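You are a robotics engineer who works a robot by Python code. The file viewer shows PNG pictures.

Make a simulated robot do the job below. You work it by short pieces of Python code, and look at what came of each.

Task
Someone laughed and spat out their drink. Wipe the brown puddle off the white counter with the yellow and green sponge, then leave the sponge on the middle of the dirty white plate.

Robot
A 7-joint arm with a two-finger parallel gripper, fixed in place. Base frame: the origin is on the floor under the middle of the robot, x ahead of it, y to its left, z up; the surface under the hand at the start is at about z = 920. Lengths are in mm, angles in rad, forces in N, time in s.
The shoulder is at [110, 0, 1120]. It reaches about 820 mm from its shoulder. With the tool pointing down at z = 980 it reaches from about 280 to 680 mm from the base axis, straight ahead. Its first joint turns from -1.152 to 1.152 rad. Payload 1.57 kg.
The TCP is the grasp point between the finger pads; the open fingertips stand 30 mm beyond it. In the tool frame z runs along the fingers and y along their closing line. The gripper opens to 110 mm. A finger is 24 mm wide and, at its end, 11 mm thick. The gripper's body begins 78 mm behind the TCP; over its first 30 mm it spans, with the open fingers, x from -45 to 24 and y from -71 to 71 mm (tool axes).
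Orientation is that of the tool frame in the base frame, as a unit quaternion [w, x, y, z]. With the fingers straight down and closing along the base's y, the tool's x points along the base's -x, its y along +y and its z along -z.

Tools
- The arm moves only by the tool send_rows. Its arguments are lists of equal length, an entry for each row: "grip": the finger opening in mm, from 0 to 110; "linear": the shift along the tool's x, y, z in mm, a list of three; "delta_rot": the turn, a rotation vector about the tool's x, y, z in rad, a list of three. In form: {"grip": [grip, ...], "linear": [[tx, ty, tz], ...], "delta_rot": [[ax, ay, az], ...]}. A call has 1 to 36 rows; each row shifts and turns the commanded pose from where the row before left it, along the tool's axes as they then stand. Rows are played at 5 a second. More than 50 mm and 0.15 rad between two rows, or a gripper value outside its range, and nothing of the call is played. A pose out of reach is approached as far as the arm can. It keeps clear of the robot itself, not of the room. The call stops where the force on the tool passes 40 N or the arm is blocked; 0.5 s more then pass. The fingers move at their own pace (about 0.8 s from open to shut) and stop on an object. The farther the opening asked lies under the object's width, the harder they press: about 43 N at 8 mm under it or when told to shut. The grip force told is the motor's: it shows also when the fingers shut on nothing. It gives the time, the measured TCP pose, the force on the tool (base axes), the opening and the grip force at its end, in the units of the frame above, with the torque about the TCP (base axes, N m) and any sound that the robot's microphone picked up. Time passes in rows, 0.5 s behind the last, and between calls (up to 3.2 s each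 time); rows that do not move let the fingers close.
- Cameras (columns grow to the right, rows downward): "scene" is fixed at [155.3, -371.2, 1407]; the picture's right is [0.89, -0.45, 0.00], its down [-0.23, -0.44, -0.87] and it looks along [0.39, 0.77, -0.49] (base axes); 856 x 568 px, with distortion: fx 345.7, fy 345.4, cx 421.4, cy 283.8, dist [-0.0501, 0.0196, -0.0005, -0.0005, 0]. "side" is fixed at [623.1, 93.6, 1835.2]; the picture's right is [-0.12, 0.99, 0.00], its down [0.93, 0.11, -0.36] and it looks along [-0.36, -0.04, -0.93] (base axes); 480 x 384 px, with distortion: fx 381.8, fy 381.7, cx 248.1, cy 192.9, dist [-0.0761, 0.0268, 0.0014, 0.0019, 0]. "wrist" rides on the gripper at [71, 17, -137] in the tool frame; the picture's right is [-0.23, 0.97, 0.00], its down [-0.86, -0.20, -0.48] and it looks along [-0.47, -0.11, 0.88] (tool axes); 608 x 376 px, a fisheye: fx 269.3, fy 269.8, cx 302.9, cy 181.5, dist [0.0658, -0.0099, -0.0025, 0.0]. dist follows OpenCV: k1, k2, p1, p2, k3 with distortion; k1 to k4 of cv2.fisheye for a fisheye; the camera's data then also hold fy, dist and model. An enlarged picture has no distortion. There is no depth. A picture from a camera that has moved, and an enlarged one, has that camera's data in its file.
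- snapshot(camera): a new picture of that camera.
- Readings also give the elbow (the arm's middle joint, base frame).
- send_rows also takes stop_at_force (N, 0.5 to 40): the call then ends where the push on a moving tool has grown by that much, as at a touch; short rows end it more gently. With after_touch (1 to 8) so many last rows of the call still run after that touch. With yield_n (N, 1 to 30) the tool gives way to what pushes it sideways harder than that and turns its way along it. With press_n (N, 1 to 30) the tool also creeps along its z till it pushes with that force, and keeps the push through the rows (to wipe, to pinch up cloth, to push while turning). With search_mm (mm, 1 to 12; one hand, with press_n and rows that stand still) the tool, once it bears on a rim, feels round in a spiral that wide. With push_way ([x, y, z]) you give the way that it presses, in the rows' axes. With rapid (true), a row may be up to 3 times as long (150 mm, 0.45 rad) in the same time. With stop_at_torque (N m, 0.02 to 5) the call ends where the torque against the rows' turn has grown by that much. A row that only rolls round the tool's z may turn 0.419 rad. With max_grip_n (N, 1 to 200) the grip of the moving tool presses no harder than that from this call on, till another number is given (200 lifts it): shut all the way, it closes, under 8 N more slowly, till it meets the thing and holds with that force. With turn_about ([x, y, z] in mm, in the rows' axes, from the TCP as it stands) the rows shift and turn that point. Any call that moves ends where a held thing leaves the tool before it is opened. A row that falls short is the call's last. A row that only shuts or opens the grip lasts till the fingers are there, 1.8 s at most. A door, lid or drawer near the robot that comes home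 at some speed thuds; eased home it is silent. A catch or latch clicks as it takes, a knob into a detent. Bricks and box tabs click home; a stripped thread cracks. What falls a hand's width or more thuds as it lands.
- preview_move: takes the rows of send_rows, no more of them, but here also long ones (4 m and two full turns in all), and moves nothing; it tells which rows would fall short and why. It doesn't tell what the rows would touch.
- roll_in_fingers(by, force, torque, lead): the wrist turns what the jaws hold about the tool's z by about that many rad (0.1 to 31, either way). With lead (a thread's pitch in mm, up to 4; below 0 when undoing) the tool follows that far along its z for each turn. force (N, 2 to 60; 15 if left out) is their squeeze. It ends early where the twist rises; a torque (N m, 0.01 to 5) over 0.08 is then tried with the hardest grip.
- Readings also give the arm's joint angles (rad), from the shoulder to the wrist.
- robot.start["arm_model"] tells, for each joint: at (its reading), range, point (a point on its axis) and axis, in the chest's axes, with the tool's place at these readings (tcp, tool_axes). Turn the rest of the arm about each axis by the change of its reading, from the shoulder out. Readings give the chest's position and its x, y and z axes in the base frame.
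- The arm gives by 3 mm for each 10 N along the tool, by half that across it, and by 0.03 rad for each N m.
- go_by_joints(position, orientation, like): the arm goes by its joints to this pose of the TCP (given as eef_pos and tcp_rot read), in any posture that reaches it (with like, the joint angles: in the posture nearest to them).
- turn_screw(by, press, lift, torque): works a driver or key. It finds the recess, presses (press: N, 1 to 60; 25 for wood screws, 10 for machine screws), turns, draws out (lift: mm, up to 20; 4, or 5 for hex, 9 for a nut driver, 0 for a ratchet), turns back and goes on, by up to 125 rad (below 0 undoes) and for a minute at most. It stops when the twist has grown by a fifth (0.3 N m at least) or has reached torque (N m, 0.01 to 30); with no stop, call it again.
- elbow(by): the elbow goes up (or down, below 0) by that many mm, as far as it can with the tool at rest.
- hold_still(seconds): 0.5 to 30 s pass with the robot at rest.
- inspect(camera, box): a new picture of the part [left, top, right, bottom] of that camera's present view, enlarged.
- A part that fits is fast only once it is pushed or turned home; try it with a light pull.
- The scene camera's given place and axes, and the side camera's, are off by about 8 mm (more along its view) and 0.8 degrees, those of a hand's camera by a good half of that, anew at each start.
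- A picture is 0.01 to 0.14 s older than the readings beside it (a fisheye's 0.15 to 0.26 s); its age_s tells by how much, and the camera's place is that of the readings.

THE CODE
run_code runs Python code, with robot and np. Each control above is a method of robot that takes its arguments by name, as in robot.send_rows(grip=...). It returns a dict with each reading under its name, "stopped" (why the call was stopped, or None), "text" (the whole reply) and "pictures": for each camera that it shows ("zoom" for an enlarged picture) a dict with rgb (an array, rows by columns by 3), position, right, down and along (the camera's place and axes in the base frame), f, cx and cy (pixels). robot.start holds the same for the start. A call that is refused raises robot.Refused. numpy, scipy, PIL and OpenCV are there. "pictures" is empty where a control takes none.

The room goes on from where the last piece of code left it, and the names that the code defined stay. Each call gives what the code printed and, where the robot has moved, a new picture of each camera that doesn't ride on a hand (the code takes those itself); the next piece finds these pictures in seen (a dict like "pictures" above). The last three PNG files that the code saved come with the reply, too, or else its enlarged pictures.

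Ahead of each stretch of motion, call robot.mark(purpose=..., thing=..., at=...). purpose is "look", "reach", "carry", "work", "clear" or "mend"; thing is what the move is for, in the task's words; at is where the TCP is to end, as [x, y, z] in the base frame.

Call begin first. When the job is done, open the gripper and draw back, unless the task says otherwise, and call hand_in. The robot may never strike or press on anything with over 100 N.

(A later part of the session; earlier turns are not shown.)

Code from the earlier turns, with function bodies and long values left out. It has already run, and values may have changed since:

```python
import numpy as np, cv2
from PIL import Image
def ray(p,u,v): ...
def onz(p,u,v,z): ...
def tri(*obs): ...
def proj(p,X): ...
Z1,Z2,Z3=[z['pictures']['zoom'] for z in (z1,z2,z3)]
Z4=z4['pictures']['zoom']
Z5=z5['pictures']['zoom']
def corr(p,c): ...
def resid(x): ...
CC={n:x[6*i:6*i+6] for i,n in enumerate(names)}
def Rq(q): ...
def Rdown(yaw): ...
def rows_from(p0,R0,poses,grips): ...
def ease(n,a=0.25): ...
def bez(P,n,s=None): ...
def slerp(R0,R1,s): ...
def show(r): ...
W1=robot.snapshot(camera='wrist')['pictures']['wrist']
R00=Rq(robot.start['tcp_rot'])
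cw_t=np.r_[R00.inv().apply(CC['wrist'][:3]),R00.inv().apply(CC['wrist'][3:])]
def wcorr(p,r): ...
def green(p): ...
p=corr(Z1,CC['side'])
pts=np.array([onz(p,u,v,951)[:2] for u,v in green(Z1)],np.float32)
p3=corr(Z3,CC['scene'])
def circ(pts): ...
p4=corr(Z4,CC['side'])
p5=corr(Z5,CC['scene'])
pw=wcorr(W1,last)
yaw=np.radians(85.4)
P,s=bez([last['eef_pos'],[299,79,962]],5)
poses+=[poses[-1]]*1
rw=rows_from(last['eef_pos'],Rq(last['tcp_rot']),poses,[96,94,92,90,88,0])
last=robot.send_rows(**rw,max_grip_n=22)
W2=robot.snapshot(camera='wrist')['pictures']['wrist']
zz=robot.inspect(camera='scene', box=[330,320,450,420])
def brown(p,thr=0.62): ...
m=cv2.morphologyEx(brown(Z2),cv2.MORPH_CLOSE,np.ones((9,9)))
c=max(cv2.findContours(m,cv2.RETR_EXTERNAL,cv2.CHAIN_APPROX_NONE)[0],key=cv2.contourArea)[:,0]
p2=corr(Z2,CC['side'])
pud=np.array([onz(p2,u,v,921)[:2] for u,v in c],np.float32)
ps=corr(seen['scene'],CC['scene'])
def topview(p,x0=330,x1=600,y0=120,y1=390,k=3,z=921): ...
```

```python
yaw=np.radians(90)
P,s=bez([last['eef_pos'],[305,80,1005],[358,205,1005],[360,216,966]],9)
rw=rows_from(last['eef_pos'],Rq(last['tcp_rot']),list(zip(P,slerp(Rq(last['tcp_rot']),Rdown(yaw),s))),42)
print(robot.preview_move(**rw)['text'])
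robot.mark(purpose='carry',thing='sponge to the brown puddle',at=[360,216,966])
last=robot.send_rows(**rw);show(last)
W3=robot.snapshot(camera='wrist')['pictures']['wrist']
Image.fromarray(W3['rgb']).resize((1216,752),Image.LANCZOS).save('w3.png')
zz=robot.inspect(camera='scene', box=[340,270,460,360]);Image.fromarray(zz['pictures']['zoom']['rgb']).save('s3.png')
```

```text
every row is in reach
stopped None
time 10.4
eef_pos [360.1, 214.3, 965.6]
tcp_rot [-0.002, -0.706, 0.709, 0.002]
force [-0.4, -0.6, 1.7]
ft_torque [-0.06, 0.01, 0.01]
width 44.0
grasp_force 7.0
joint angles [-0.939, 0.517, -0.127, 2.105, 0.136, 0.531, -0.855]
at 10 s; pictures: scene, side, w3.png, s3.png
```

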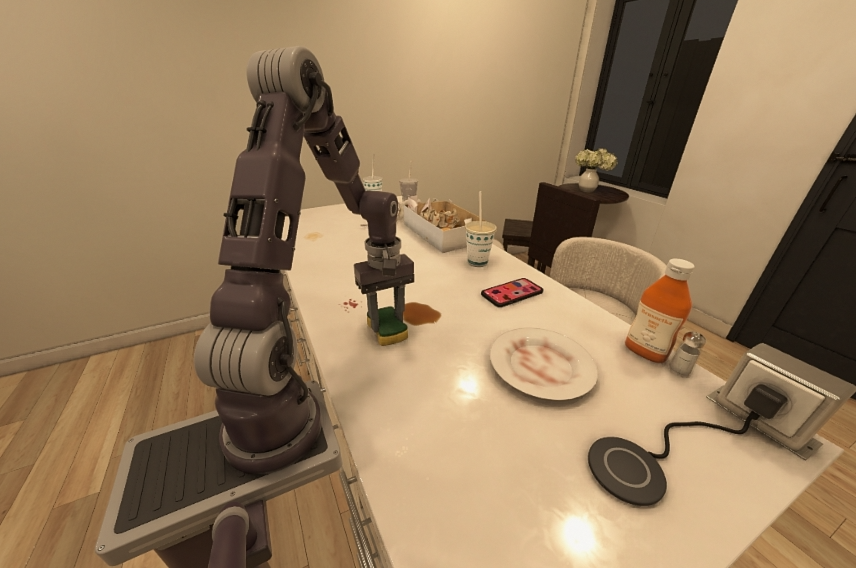

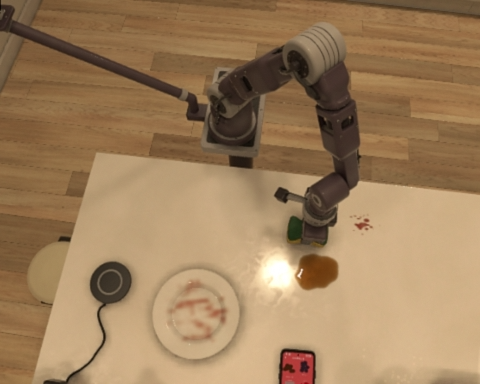

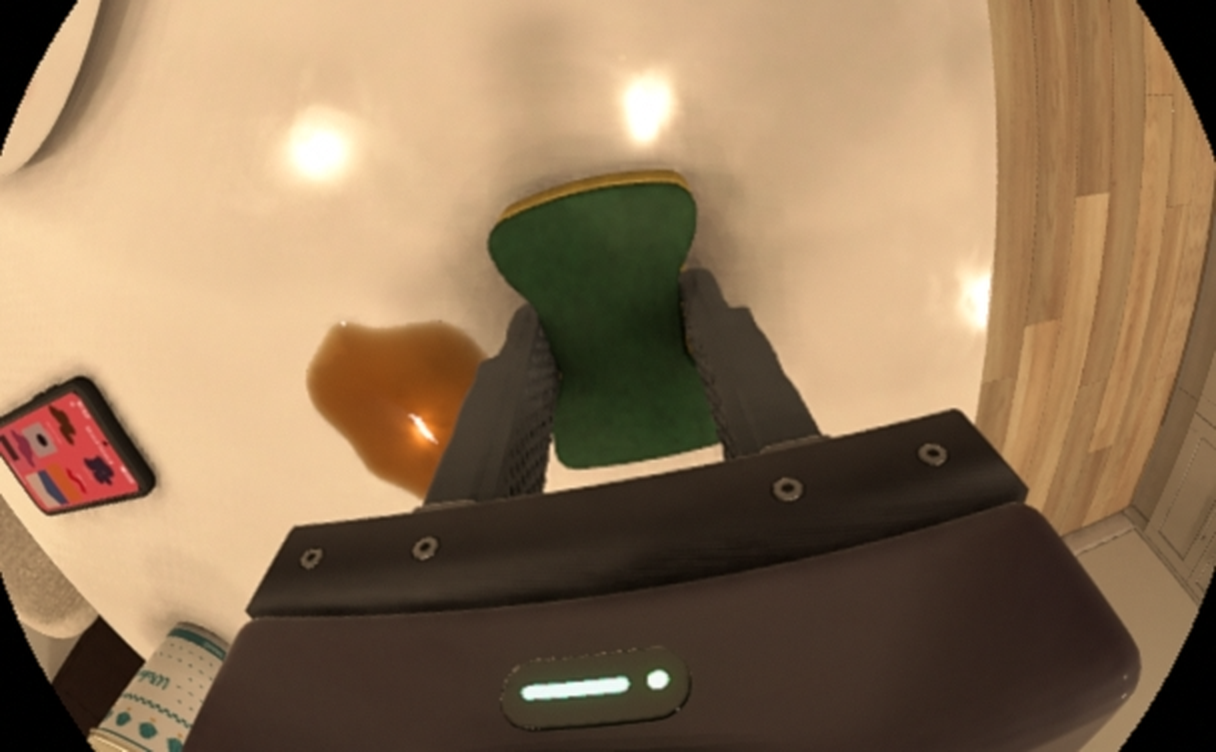

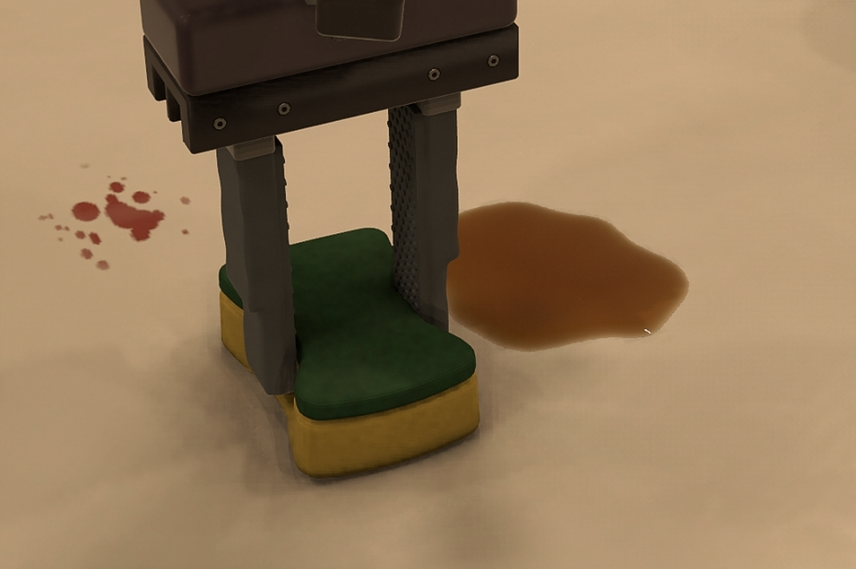

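```python
def wipe(pts,step=11,lead=0,press=5,grip=42,yaws=None):
    global last
    p0=np.array(last['eef_pos']);R0=Rq(last['tcp_rot'])
    pts=np.array([p0[:2]]+[np.array(p,float) for p in pts])
    d=np.r_[0,np.cumsum(np.linalg.norm(np.diff(pts,axis=0),axis=1))]
    n=int(np.ceil(d[-1]/step))+1
    s=ease(n,a=min(.25,2/n))
    P=np.c_[np.interp(s*d[-1],d,pts[:,0]),np.interp(s*d[-1],d,pts[:,1]),np.full(n,p0[2])]
    Rs=slerp(R0,Rdown(yaw),np.minimum(1,s*4))
    poses=[(p0,R0)]*lead+list(zip(P,Rs))
    rw=rows_from(p0,R0,poses,grip)
    print(len(poses),'rows')
    last=robot.send_rows(**rw,press_n=press);print(last['text'])
def look(tag,sb=[340,260,500,370]):
    W=robot.snapshot(camera='wrist')['pictures']['wrist']
    Image.fromarray(W['rgb']).resize((1216,752),Image.LANCZOS).save(f'w{tag}.png')
    a=robot.inspect(camera='scene', box=sb)['pictures']['zoom'];Image.fromarray(a['rgb']).save(f's{tag}.png')
    b=robot.inspect(camera='side', box=[255,205,390,320])['pictures']['zoom']
    Image.fromarray(topview(corr(b,CC['side']),x0=300,x1=580)).save(f't{tag}.png')
    return W,a,b
robot.mark(purpose='work',thing='wipe the brown puddle',at=[532,218,961])
wipe([(532,218)],lead=2)
L4=look(4)
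```

```text
19 rows
time: 14.6
eef_pos: [531.3, 219.2, 960.5]
tcp_rot: [0.002, 0.708, -0.706, -0.001]
force: [-2.8, 0.3, 4.3]
ft_torque: [0.01, 0.08, 0.0]
width: 43.9
grasp_force: 7.3
joint angles: [-0.59, 0.831, -0.023, 1.407, 0.023, 0.909, -1.014]
elbow: [331.4, 146.7, 1326.8]
joints allow a turn about the tool's z of: [4.712, -2.793]
chest position: [109.7, 1.2, 1120.9]
chest axes: [[1.0, 0.0, 0.0001], [0.0, 1.0, 0.0], [-0.0001, 0.0, 1.0]]
at 15 s; pictures: scene, side, w4.png, s4.png, t4.png
```

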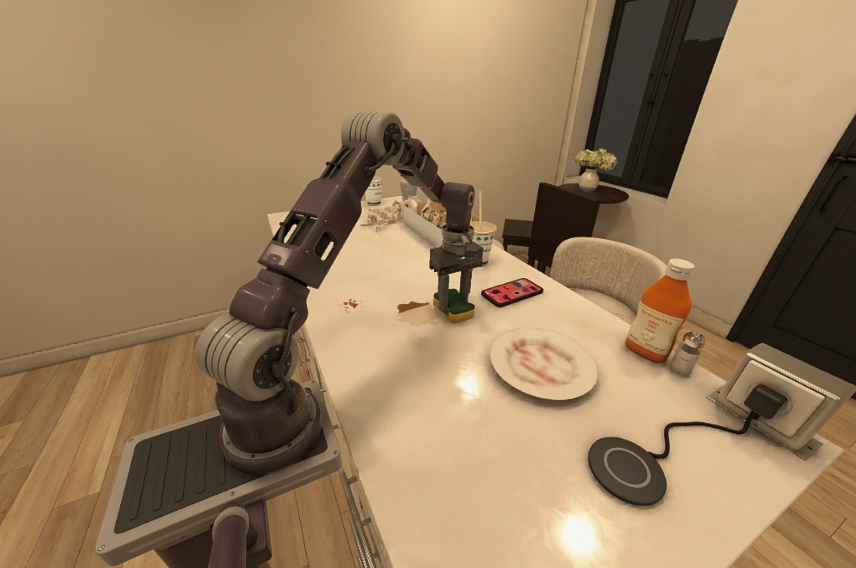

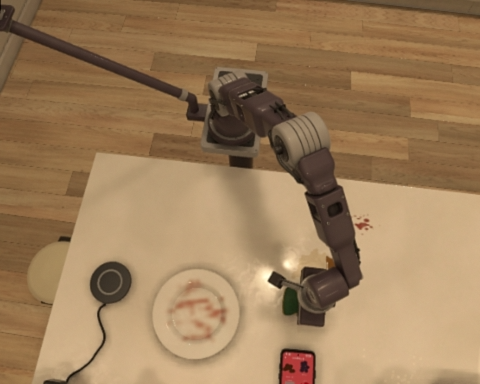

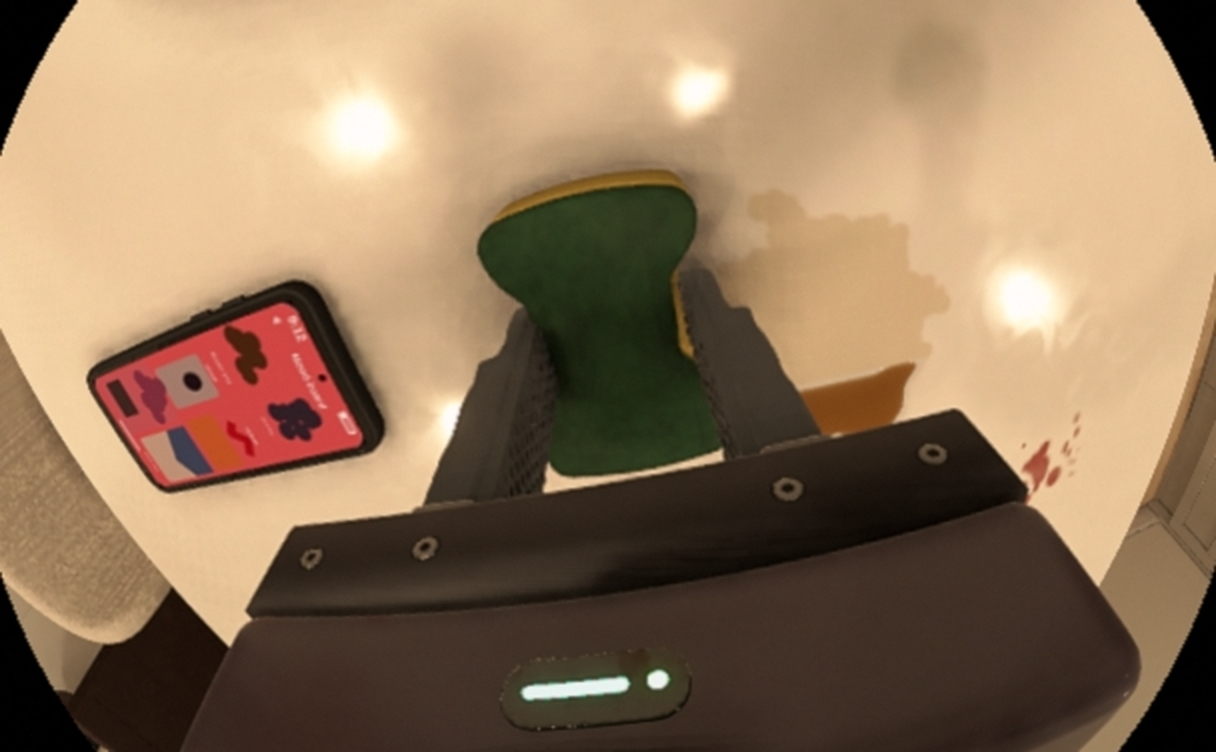

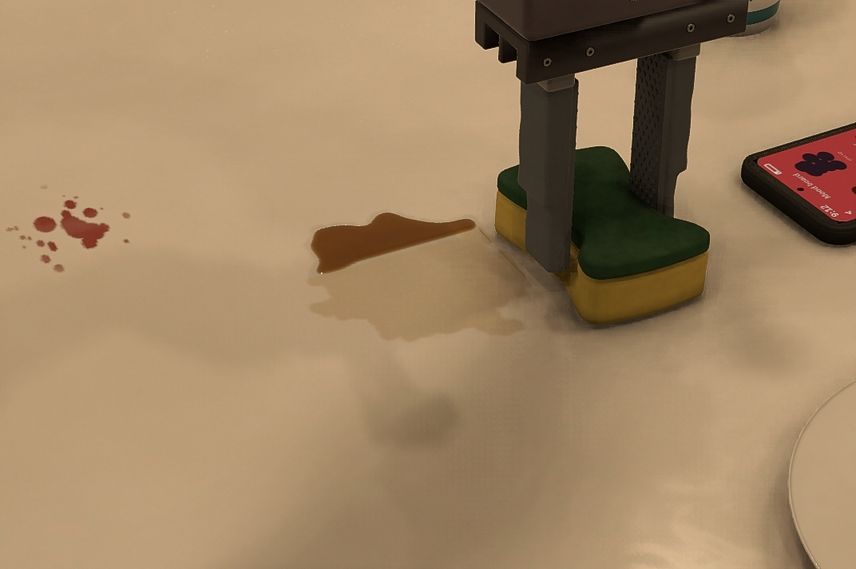

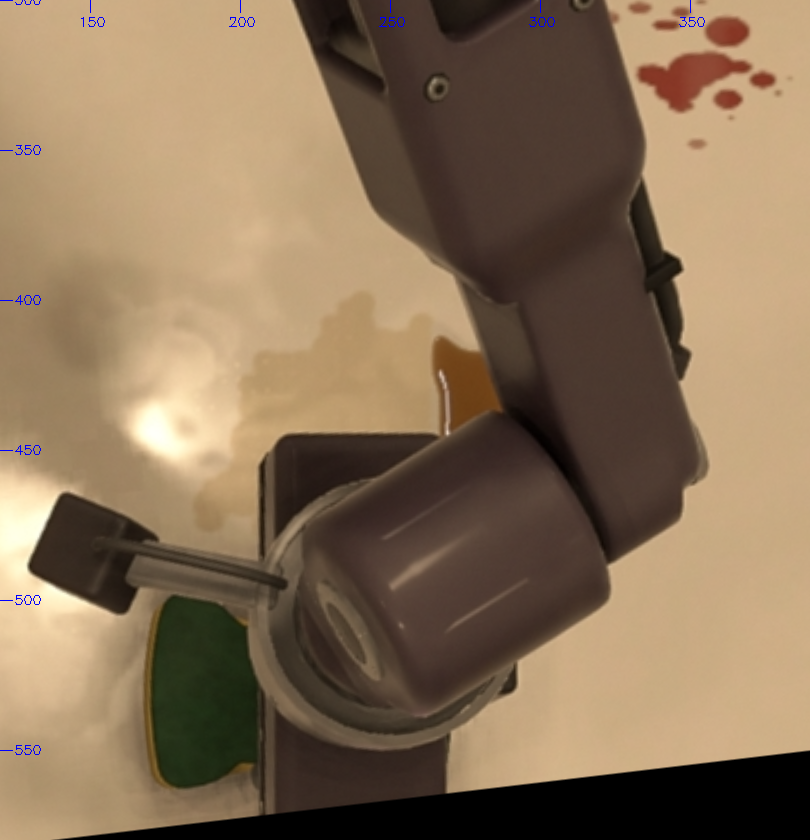

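```python
robot.mark(purpose='work',thing='wipe the brown puddle',at=[368,264,960])
wipe([(532,245),(526,260),(510,267),(400,267),(368,262)],press=6)
L5=look(5)
```

```text
20 rows
time: 19.0
eef_pos: [369.7, 262.1, 958.7]
tcp_rot: [0.007, -0.707, 0.708, -0.004]
force: [2.8, 0.5, 5.8]
ft_torque: [0.03, -0.12, -0.05]
width: 43.9
grasp_force: 8.0
joint angles: [-0.981, 0.592, -0.086, 1.969, 0.068, 0.572, -0.717]
elbow: [231.1, 172.6, 1382.5]
joints allow a turn about the tool's z of: [3.84, -3.491]
chest position: [109.8, 1.2, 1120.9]
chest axes: [[1.0, 0.0, 0.0], [0.0, 1.0, 0.0], [0.0, 0.0, 1.0]]
at 19 s; pictures: scene, side, w5.png, s5.png, t5.png
```

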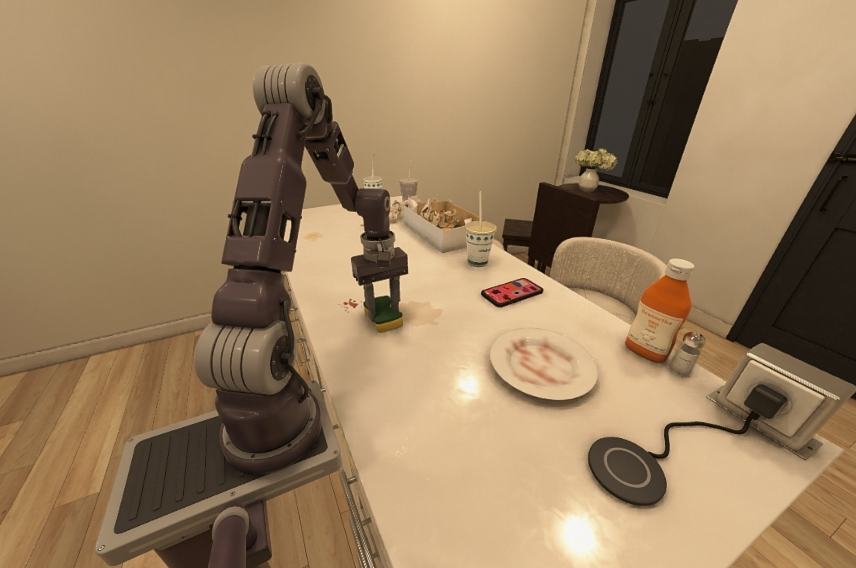

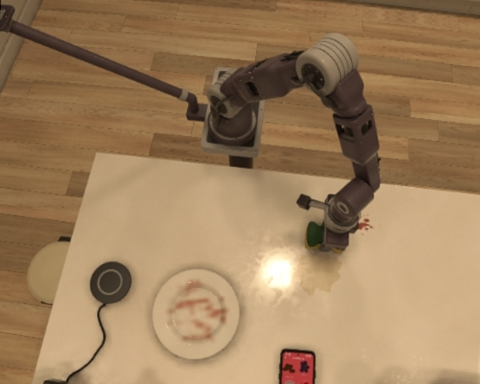

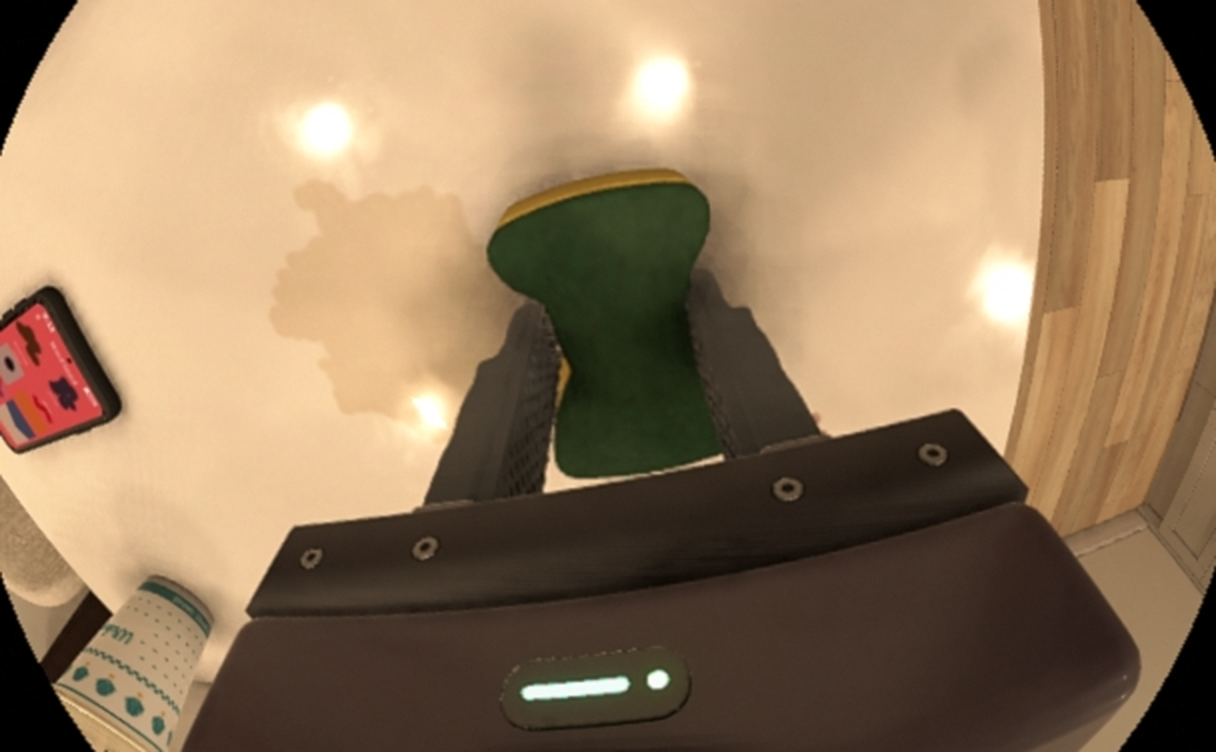

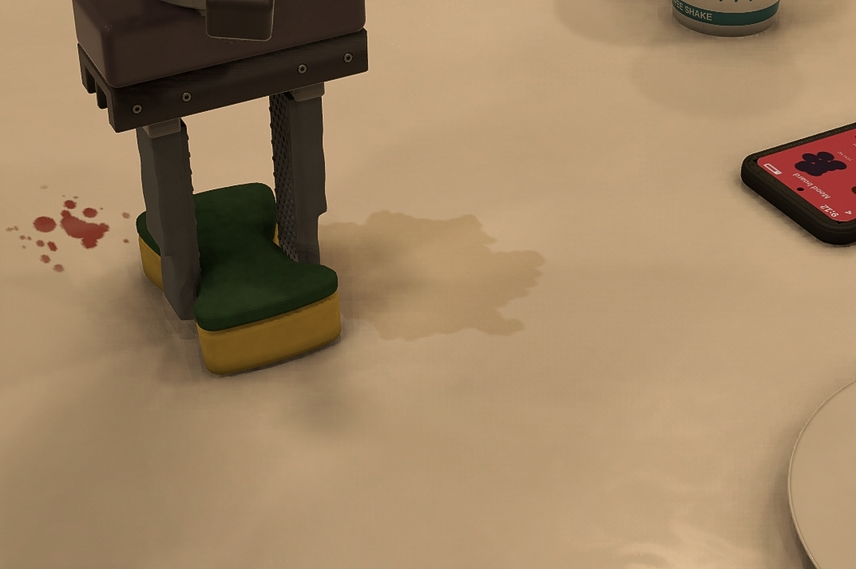

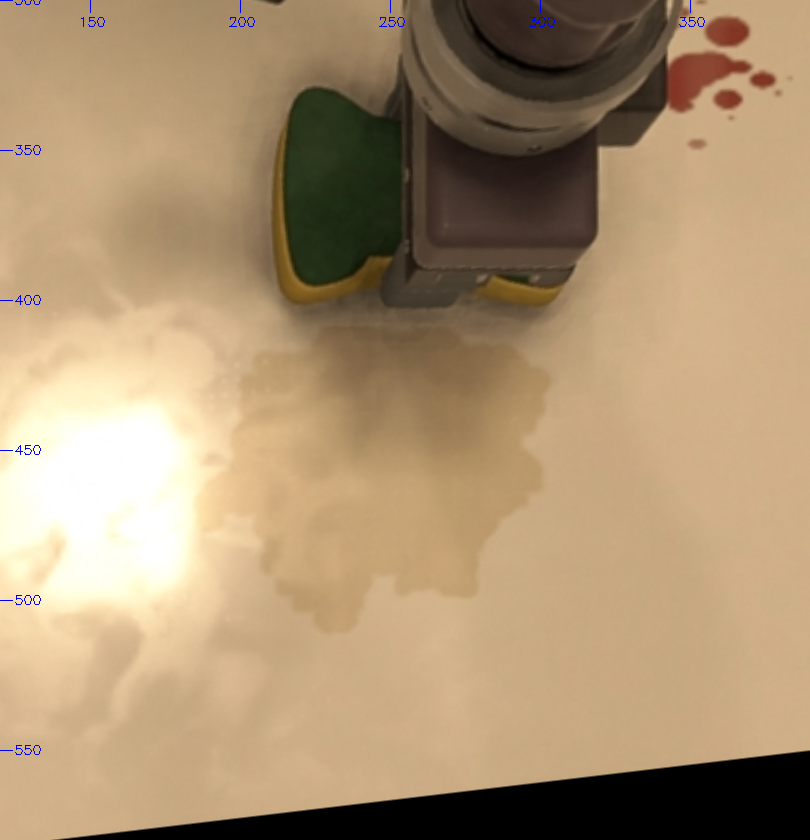

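```python
def tint(p,tag=None,x0=350,x1=560,y0=150,y1=340):
    xs=np.arange(x0,x1,.5);ys=np.arange(y0,y1,.5);X,Y=np.meshgrid(xs,ys,indexing='ij')
    uv=proj(p,np.c_[X.ravel(),Y.ravel(),np.full(X.size,921)]).reshape(*X.shape,2).astype(np.float32)
    im=cv2.remap(p['rgb'].astype(np.float32),uv[...,0],uv[...,1],cv2.INTER_LINEAR)
    im=cv2.GaussianBlur(im,(0,0),2)
    t=im[...,2]/(im[...,0]+1e-3)
    return t
def tintimg(ts,fn,lo=.5,hi=.68):
    im=np.hstack([cv2.applyColorMap((np.clip((t-lo)/(hi-lo),0,1)*255).astype(np.uint8),cv2.COLORMAP_VIRIDIS)[...,::-1] for t in ts])
    Image.fromarray(im).save(fn)
T4=tint(corr(L4[1],CC['scene']));T5=tint(corr(L5[1],CC['scene']));T5s=tint(corr(L5[2],CC['side']))
tintimg([T4,T5,T5s],'tint.png')
for T in (T4,T5,T5s): print(T[(460-350)*2,::20].round(3))
```

```text
[0.615 0.617 0.614 0.626 0.582 0.563 0.558 0.555 0.562 0.566 0.57  0.565
 0.197 0.233 0.235 0.639 0.65  0.643 0.644]
[0.636 0.638 0.635 0.641 0.599 0.579 0.581 0.575 0.584 0.585 0.59  0.587
 0.569 0.566 0.571 0.602 0.645 0.641 0.64 ]
[0.999 1.    1.    0.871 0.686 0.625 0.611 0.6   0.604 0.598 0.592 0.587
 0.572 0.572 0.576 0.593 0.649 0.644 0.646]
at 19 s; pictures: tint.png
```

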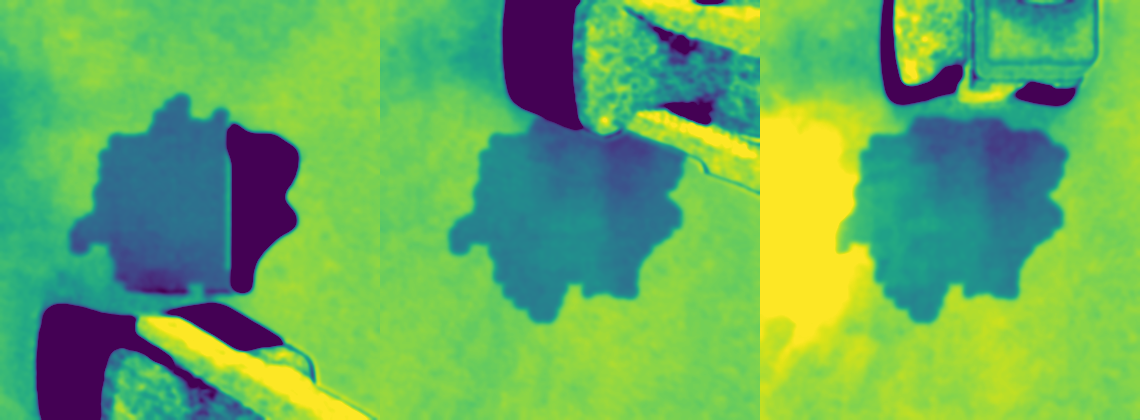

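```python
robot.mark(purpose='work',thing='wipe the film left of the brown puddle',at=[366,262,959])
wipe([(368,240),(374,226),(390,220),(510,220),(526,226),(532,243),(526,260),(510,267),(400,267),(366,262)],step=13,press=6)
L6=look(6)
T6=tint(corr(L6[1],CC['scene']));T6s=tint(corr(L6[2],CC['side']))
tintimg([T5,T6,T6s],'tint.png')
for T in (T5,T6,T6s): print(T[(460-350)*2,::20].round(3))
```

```text
31 rows
time: 25.6
eef_pos: [366.1, 262.7, 959.3]
tcp_rot: [-0.001, 0.708, -0.706, -0.001]
force: [2.5, -0.4, 5.5]
ft_torque: [0.0, -0.09, 0.0]
width: 43.9
grasp_force: 7.2
joint angles: [-0.937, 0.586, -0.024, 1.976, 0.03, 0.578, -0.681]
elbow: [234.9, 166.6, 1383.1]
joints allow a turn about the tool's z of: [3.84, -3.491]
chest position: [109.8, 1.2, 1120.9]
chest axes: [[1.0, 0.0, 0.0], [0.0, 1.0, 0.0], [0.0, 0.0, 1.0]]
[0.636 0.638 0.635 0.641 0.599 0.579 0.581 0.575 0.584 0.585 0.59  0.587
 0.569 0.566 0.571 0.602 0.645 0.641 0.64 ]
[0.636 0.638 0.639 0.643 0.616 0.604 0.608 0.598 0.609 0.611 0.612 0.608
 0.589 0.593 0.591 0.612 0.644 0.641 0.642]
[0.999 1.    0.998 0.872 0.707 0.646 0.637 0.626 0.628 0.627 0.618 0.615
 0.598 0.597 0.597 0.613 0.649 0.646 0.646]
at 26 s; pictures: scene, side, s6.png, t6.png, tint.png
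```

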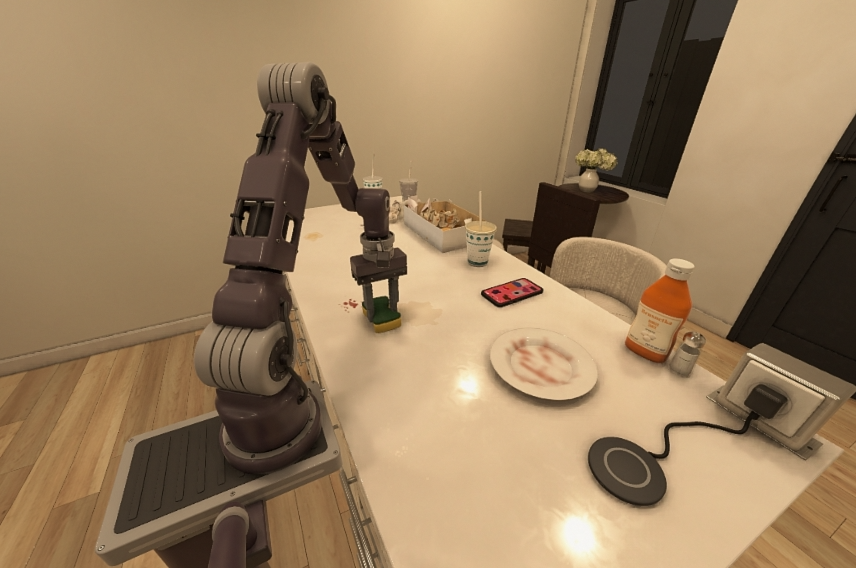

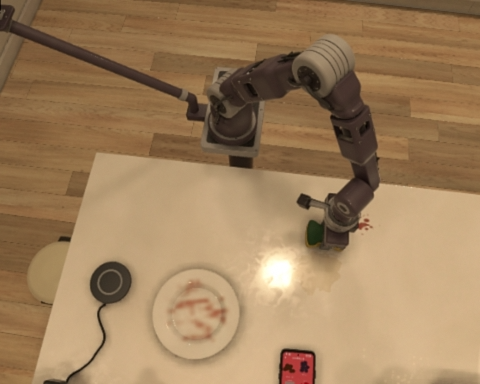

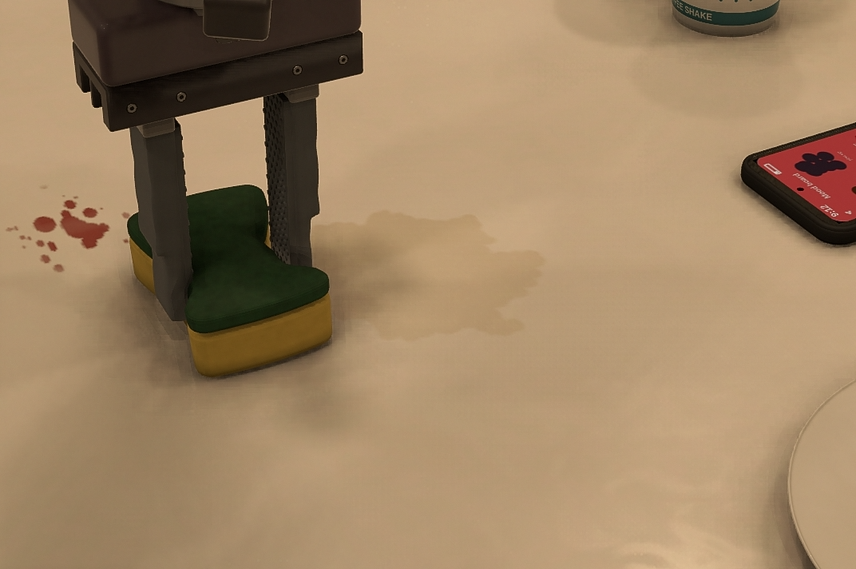

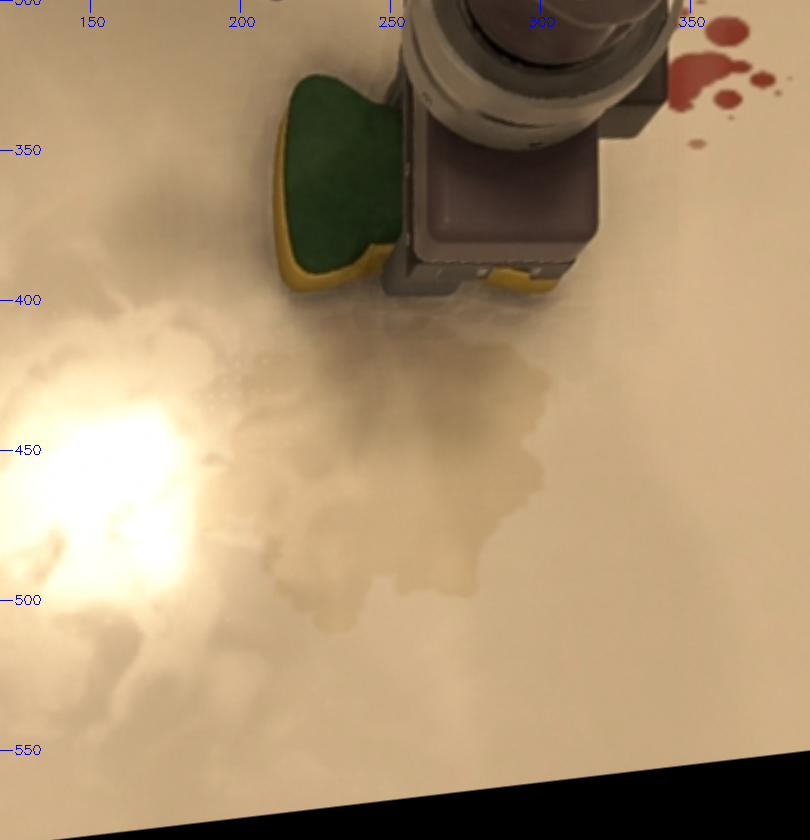

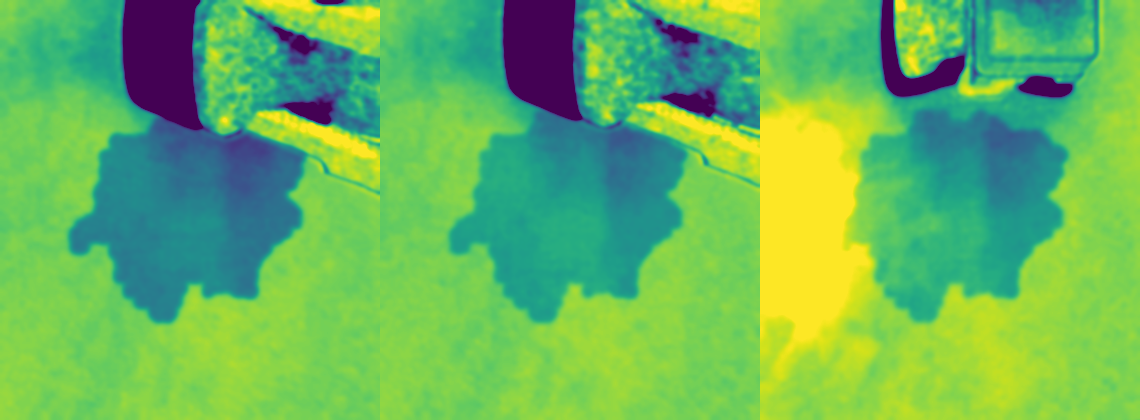

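```python
r=robot.hold_still(seconds=6);print(r['text'])
L7=look(7)
T7=tint(corr(L7[1],CC['scene']));T7s=tint(corr(L7[2],CC['side']))
tintimg([T6,T7,T7s],'tint.png')
for T in (T6,T7,T7s): print(T[(460-350)*2,::20].round(3))
```

```text
time: 31.6
eef_pos: [366.2, 262.5, 959.3]
tcp_rot: [0.0, 0.709, -0.706, -0.002]
force: [3.6, 1.0, 5.8]
mean force: [2.91, 0.51, 5.62]
ft_torque: [0.03, -0.13, 0.0]
width: 43.9
grasp_force: 7.9
joint angles: [-0.935, 0.586, -0.023, 1.974, 0.031, 0.579, -0.682]
elbow: [233.8, 163.9, 1387.6]
chest position: [109.8, 1.2, 1120.9]
chest axes: [[1.0, 0.0, 0.0], [0.0, 1.0, 0.0], [0.0, 0.0, 1.0]]
[0.636 0.638 0.639 0.643 0.616 0.604 0.608 0.598 0.609 0.611 0.612 0.608
 0.589 0.593 0.591 0.612 0.644 0.641 0.642]
[0.637 0.64  0.642 0.644 0.627 0.625 0.624 0.619 0.629 0.635 0.632 0.63
 0.612 0.611 0.613 0.626 0.647 0.641 0.639]
[1.001 1.001 0.999 0.873 0.724 0.668 0.656 0.643 0.649 0.643 0.639 0.635
 0.617 0.614 0.618 0.624 0.65  0.644 0.645]
at 32 s; pictures: scene, side, s7.png, t7.png, tint.png
```

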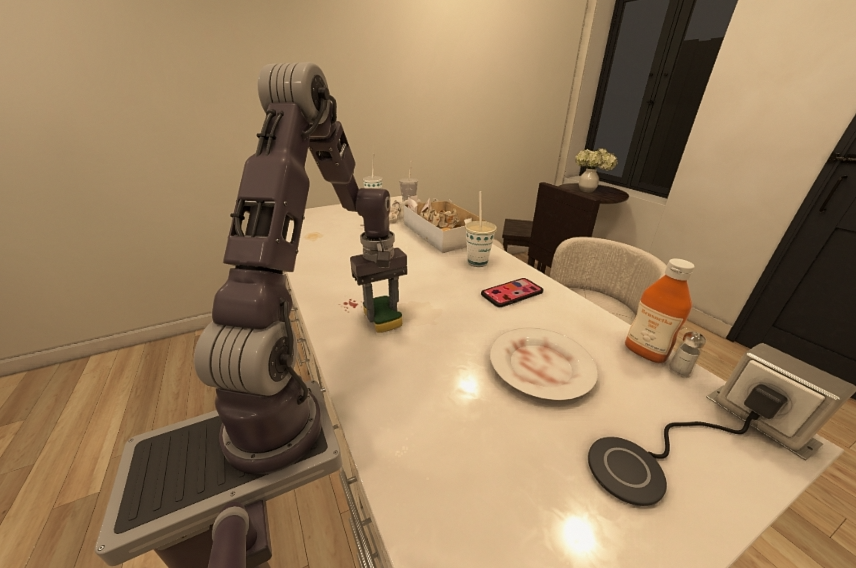

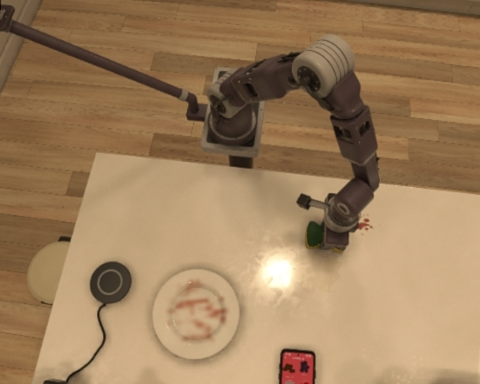

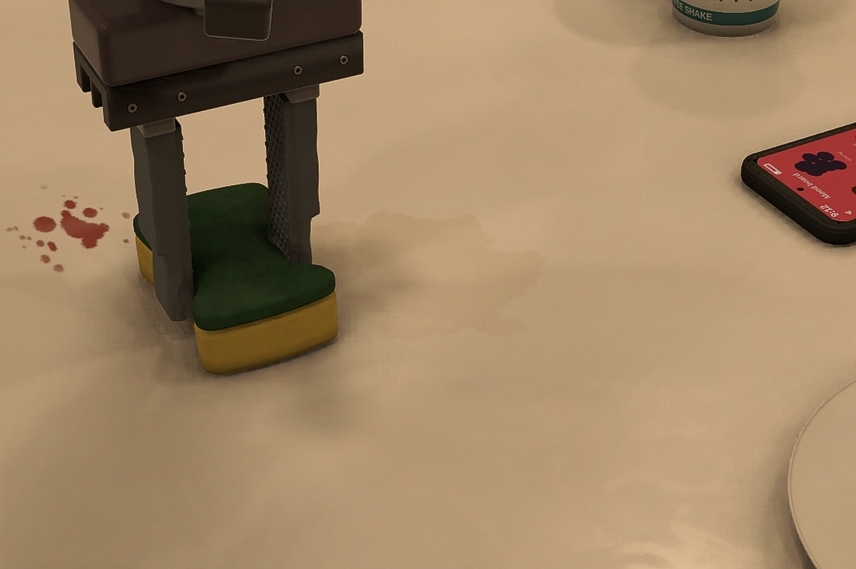

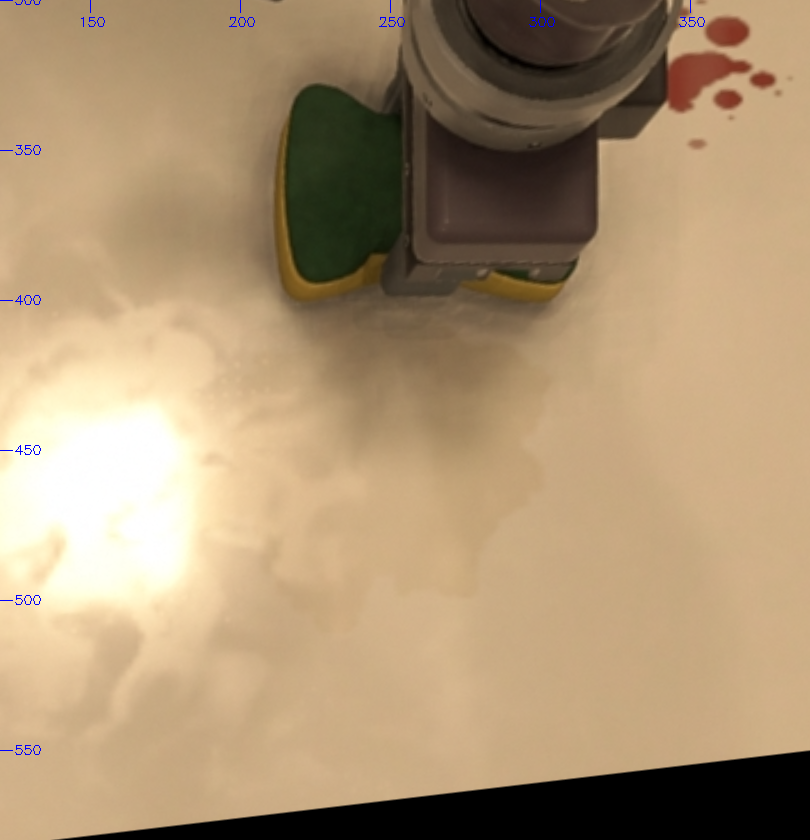

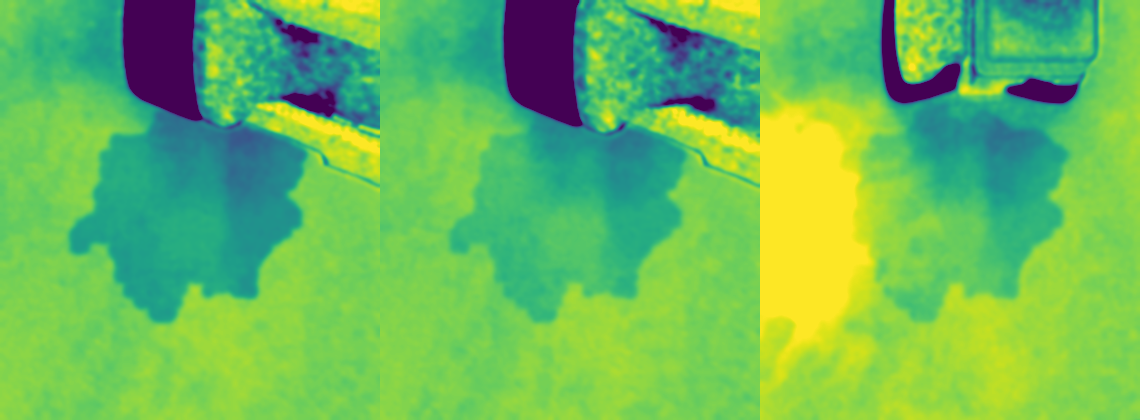

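```python
last=r
P,s=bez([last['eef_pos'],[368,260,1040],[470,120,1030],[582,-24,1040],[582,-24,985]],14)
rw=rows_from(last['eef_pos'],Rq(last['tcp_rot']),list(zip(P,slerp(Rq(last['tcp_rot']),Rdown(yaw),s))),42)
print(P.round(0));print(robot.preview_move(**rw)['text'])
robot.mark(purpose='carry',thing='sponge to the middle of the dirty white plate',at=[582,-24,967])
last=robot.send_rows(**rw);show(last)
L8=look(8,sb=[340,260,620,420])
T8=tint(corr(L8[1],CC['scene']));T8s=tint(corr(L8[2],CC['side']))
tintimg([T7,T8,T8s],'tint.png')
Image.fromarray(L8[0]['rgb']).resize((1216,752),Image.LANCZOS).save('w8b.png')
```

```text
[[ 367.  262.  967.]
 [ 372.  254.  986.]
 [ 388.  233. 1004.]
 [ 407.  207. 1016.]
 [ 428.  179. 1022.]
 [ 449.  151. 1026.]
 [ 470.  124. 1028.]
 [ 491.   96. 1028.]
 [ 512.   68. 1027.]
 [ 533.   40. 1024.]
 [ 554.   13. 1018.]
 [ 572.  -11. 1008.]
 [ 581.  -23.  993.]
 [ 582.  -24.  985.]]
every row is in reach
stopped None
time 34.9
eef_pos [581.1, -25.2, 984.4]
tcp_rot [0.002, 0.708, -0.706, -0.004]
force [0.0, -0.5, -0.3]
ft_torque [0.02, -0.02, 0.01]
width 43.7
grasp_force 6.5
joint angles [-0.047, 0.784, -0.009, 1.4, 0.01, 0.967, -1.541]
at 35 s; pictures: scene, side, t8.png, tint.png, w8b.png
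```

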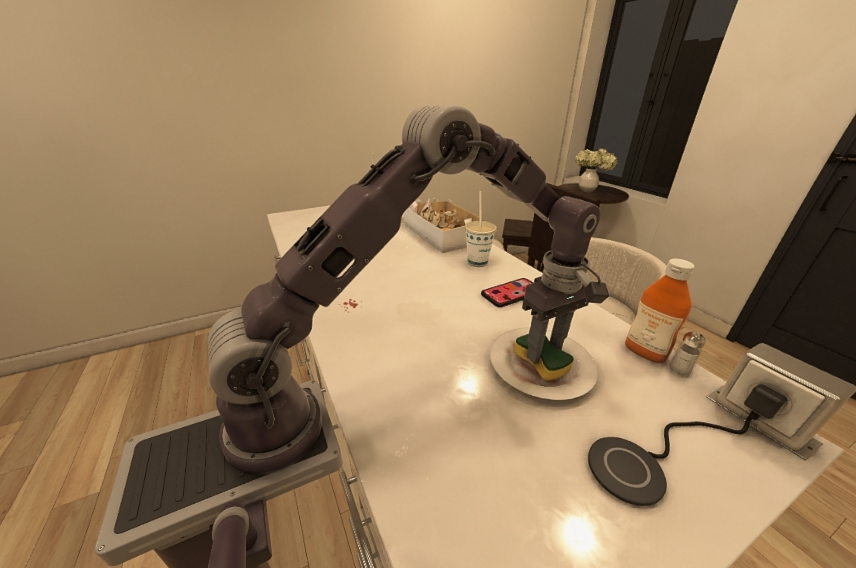

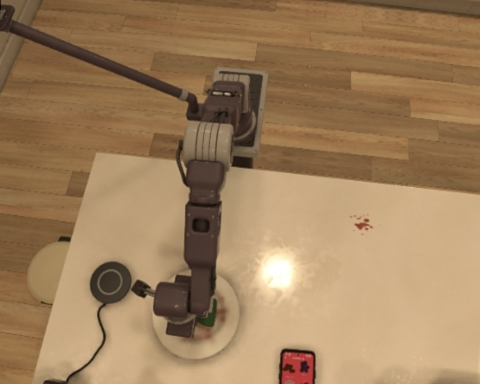

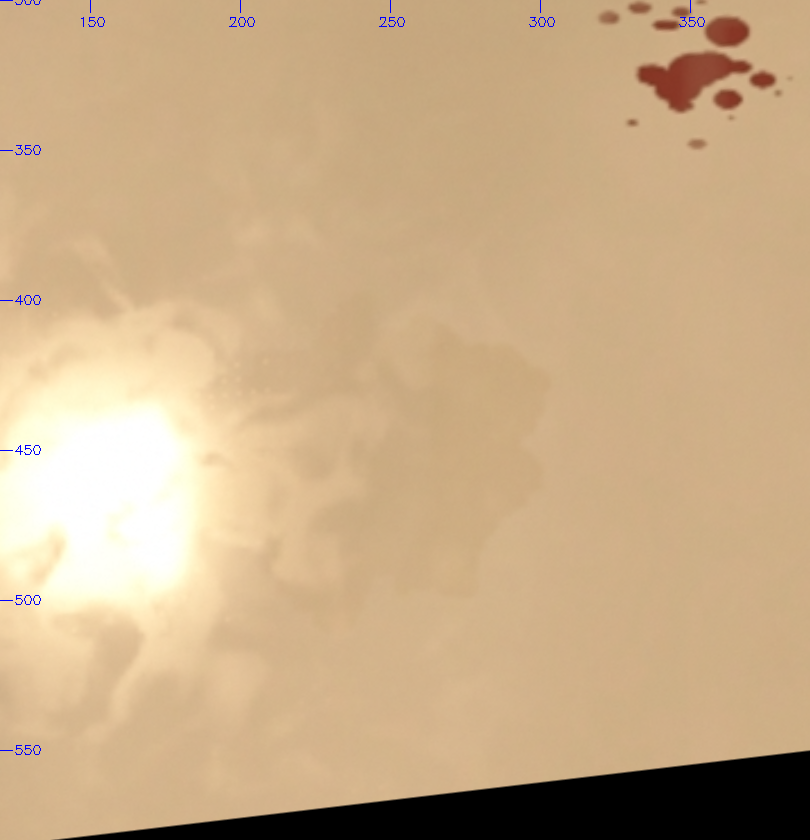

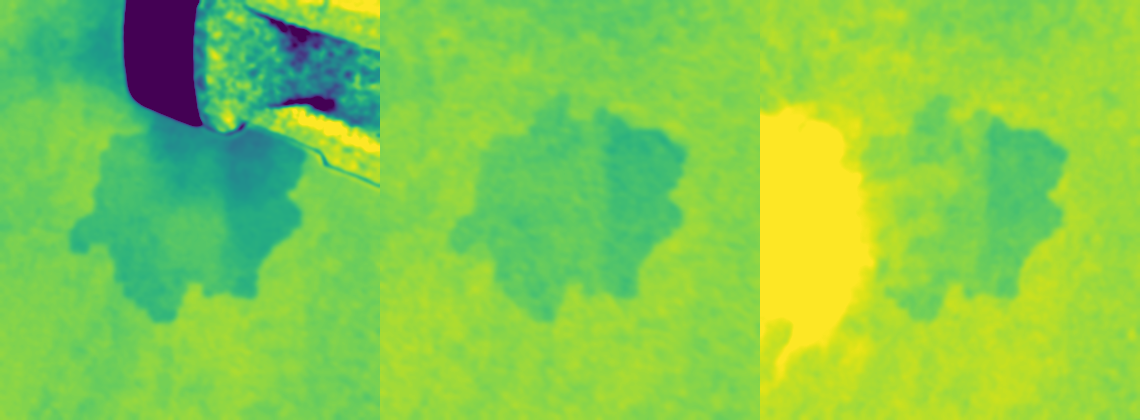

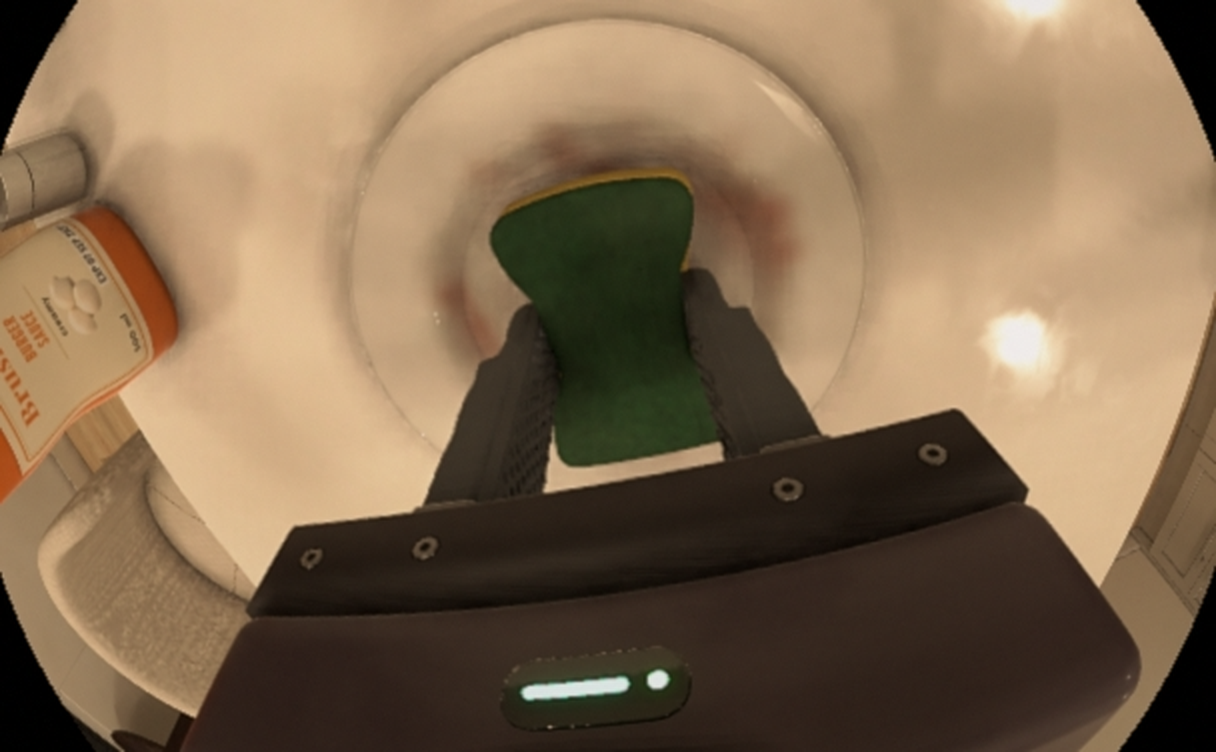

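```python
pw=wcorr(L8[0],last)
rim=[(603,18),(351,260),(864,260),(420,105),(790,100),(425,435),(820,408),(500,44),(710,42)]
for z in (936,939,942): print(z,circ(np.array([onz(pw,u/2,v/2,z)[:2] for u,v in rim])))
pts=np.array([onz(pw,u,v,last['eef_pos'][2]-12)[:2] for u,v in green(L8[0])],np.float32);print('sponge',cv2.minAreaRect(pts))
```

```text
936 (array([583.4, -20. ]), np.float64(100.0))
939 (array([583.2, -21.2]), np.float64(98.4))
942 (array([582.9, -22.5]), np.float64(96.8))
sponge ((580.4901123046875, -25.995067596435547), (92.37466430664062, 56.54767990112305), 89.33203887939453)
at 35 s; pictures: none, as the robot has not moved
```

```python
P,s=bez([last['eef_pos'],[583,-22,975],[583,-22,965]],5,s=np.linspace(.2,1,5))
rw=rows_from(last['eef_pos'],Rq(last['tcp_rot']),list(zip(P,slerp(Rq(last['tcp_rot']),Rdown(yaw),s))),42)
robot.mark(purpose='carry',thing='sponge onto the middle of the dirty white plate',at=[583,-22,968])
last=robot.send_rows(**rw,stop_at_force=2.0);print(last['text'])
zz=robot.inspect(camera='scene', box=[480,310,610,410])
```

```text
time: 36.5
eef_pos: [582.0, -21.4, 972.6]
tcp_rot: [-0.001, -0.705, 0.709, -0.001]
force: [-0.1, -0.3, 0.5]
ft_torque: [-0.03, -0.03, 0.04]
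width: 43.8
grasp_force: 7.0
joint angles: [-0.061, 0.801, -0.014, 1.419, 0.01, 0.922, -1.52]
elbow: [371.1, 15.8, 1335.1]
joints allow a turn about the tool's z of: [5.236, -2.269]
chest position: [109.8, 1.2, 1120.9]
chest axes: [[1.0, 0.0, 0.0], [0.0, 1.0, 0.0], [0.0, 0.0, 1.0]]
stopped in row 5: the force on the tool changed by as much as was asked; the commanded pose now lies on the row's line, as far along as the tool got
at 36 s; pictures: scene, side, 051_zoom.png
```

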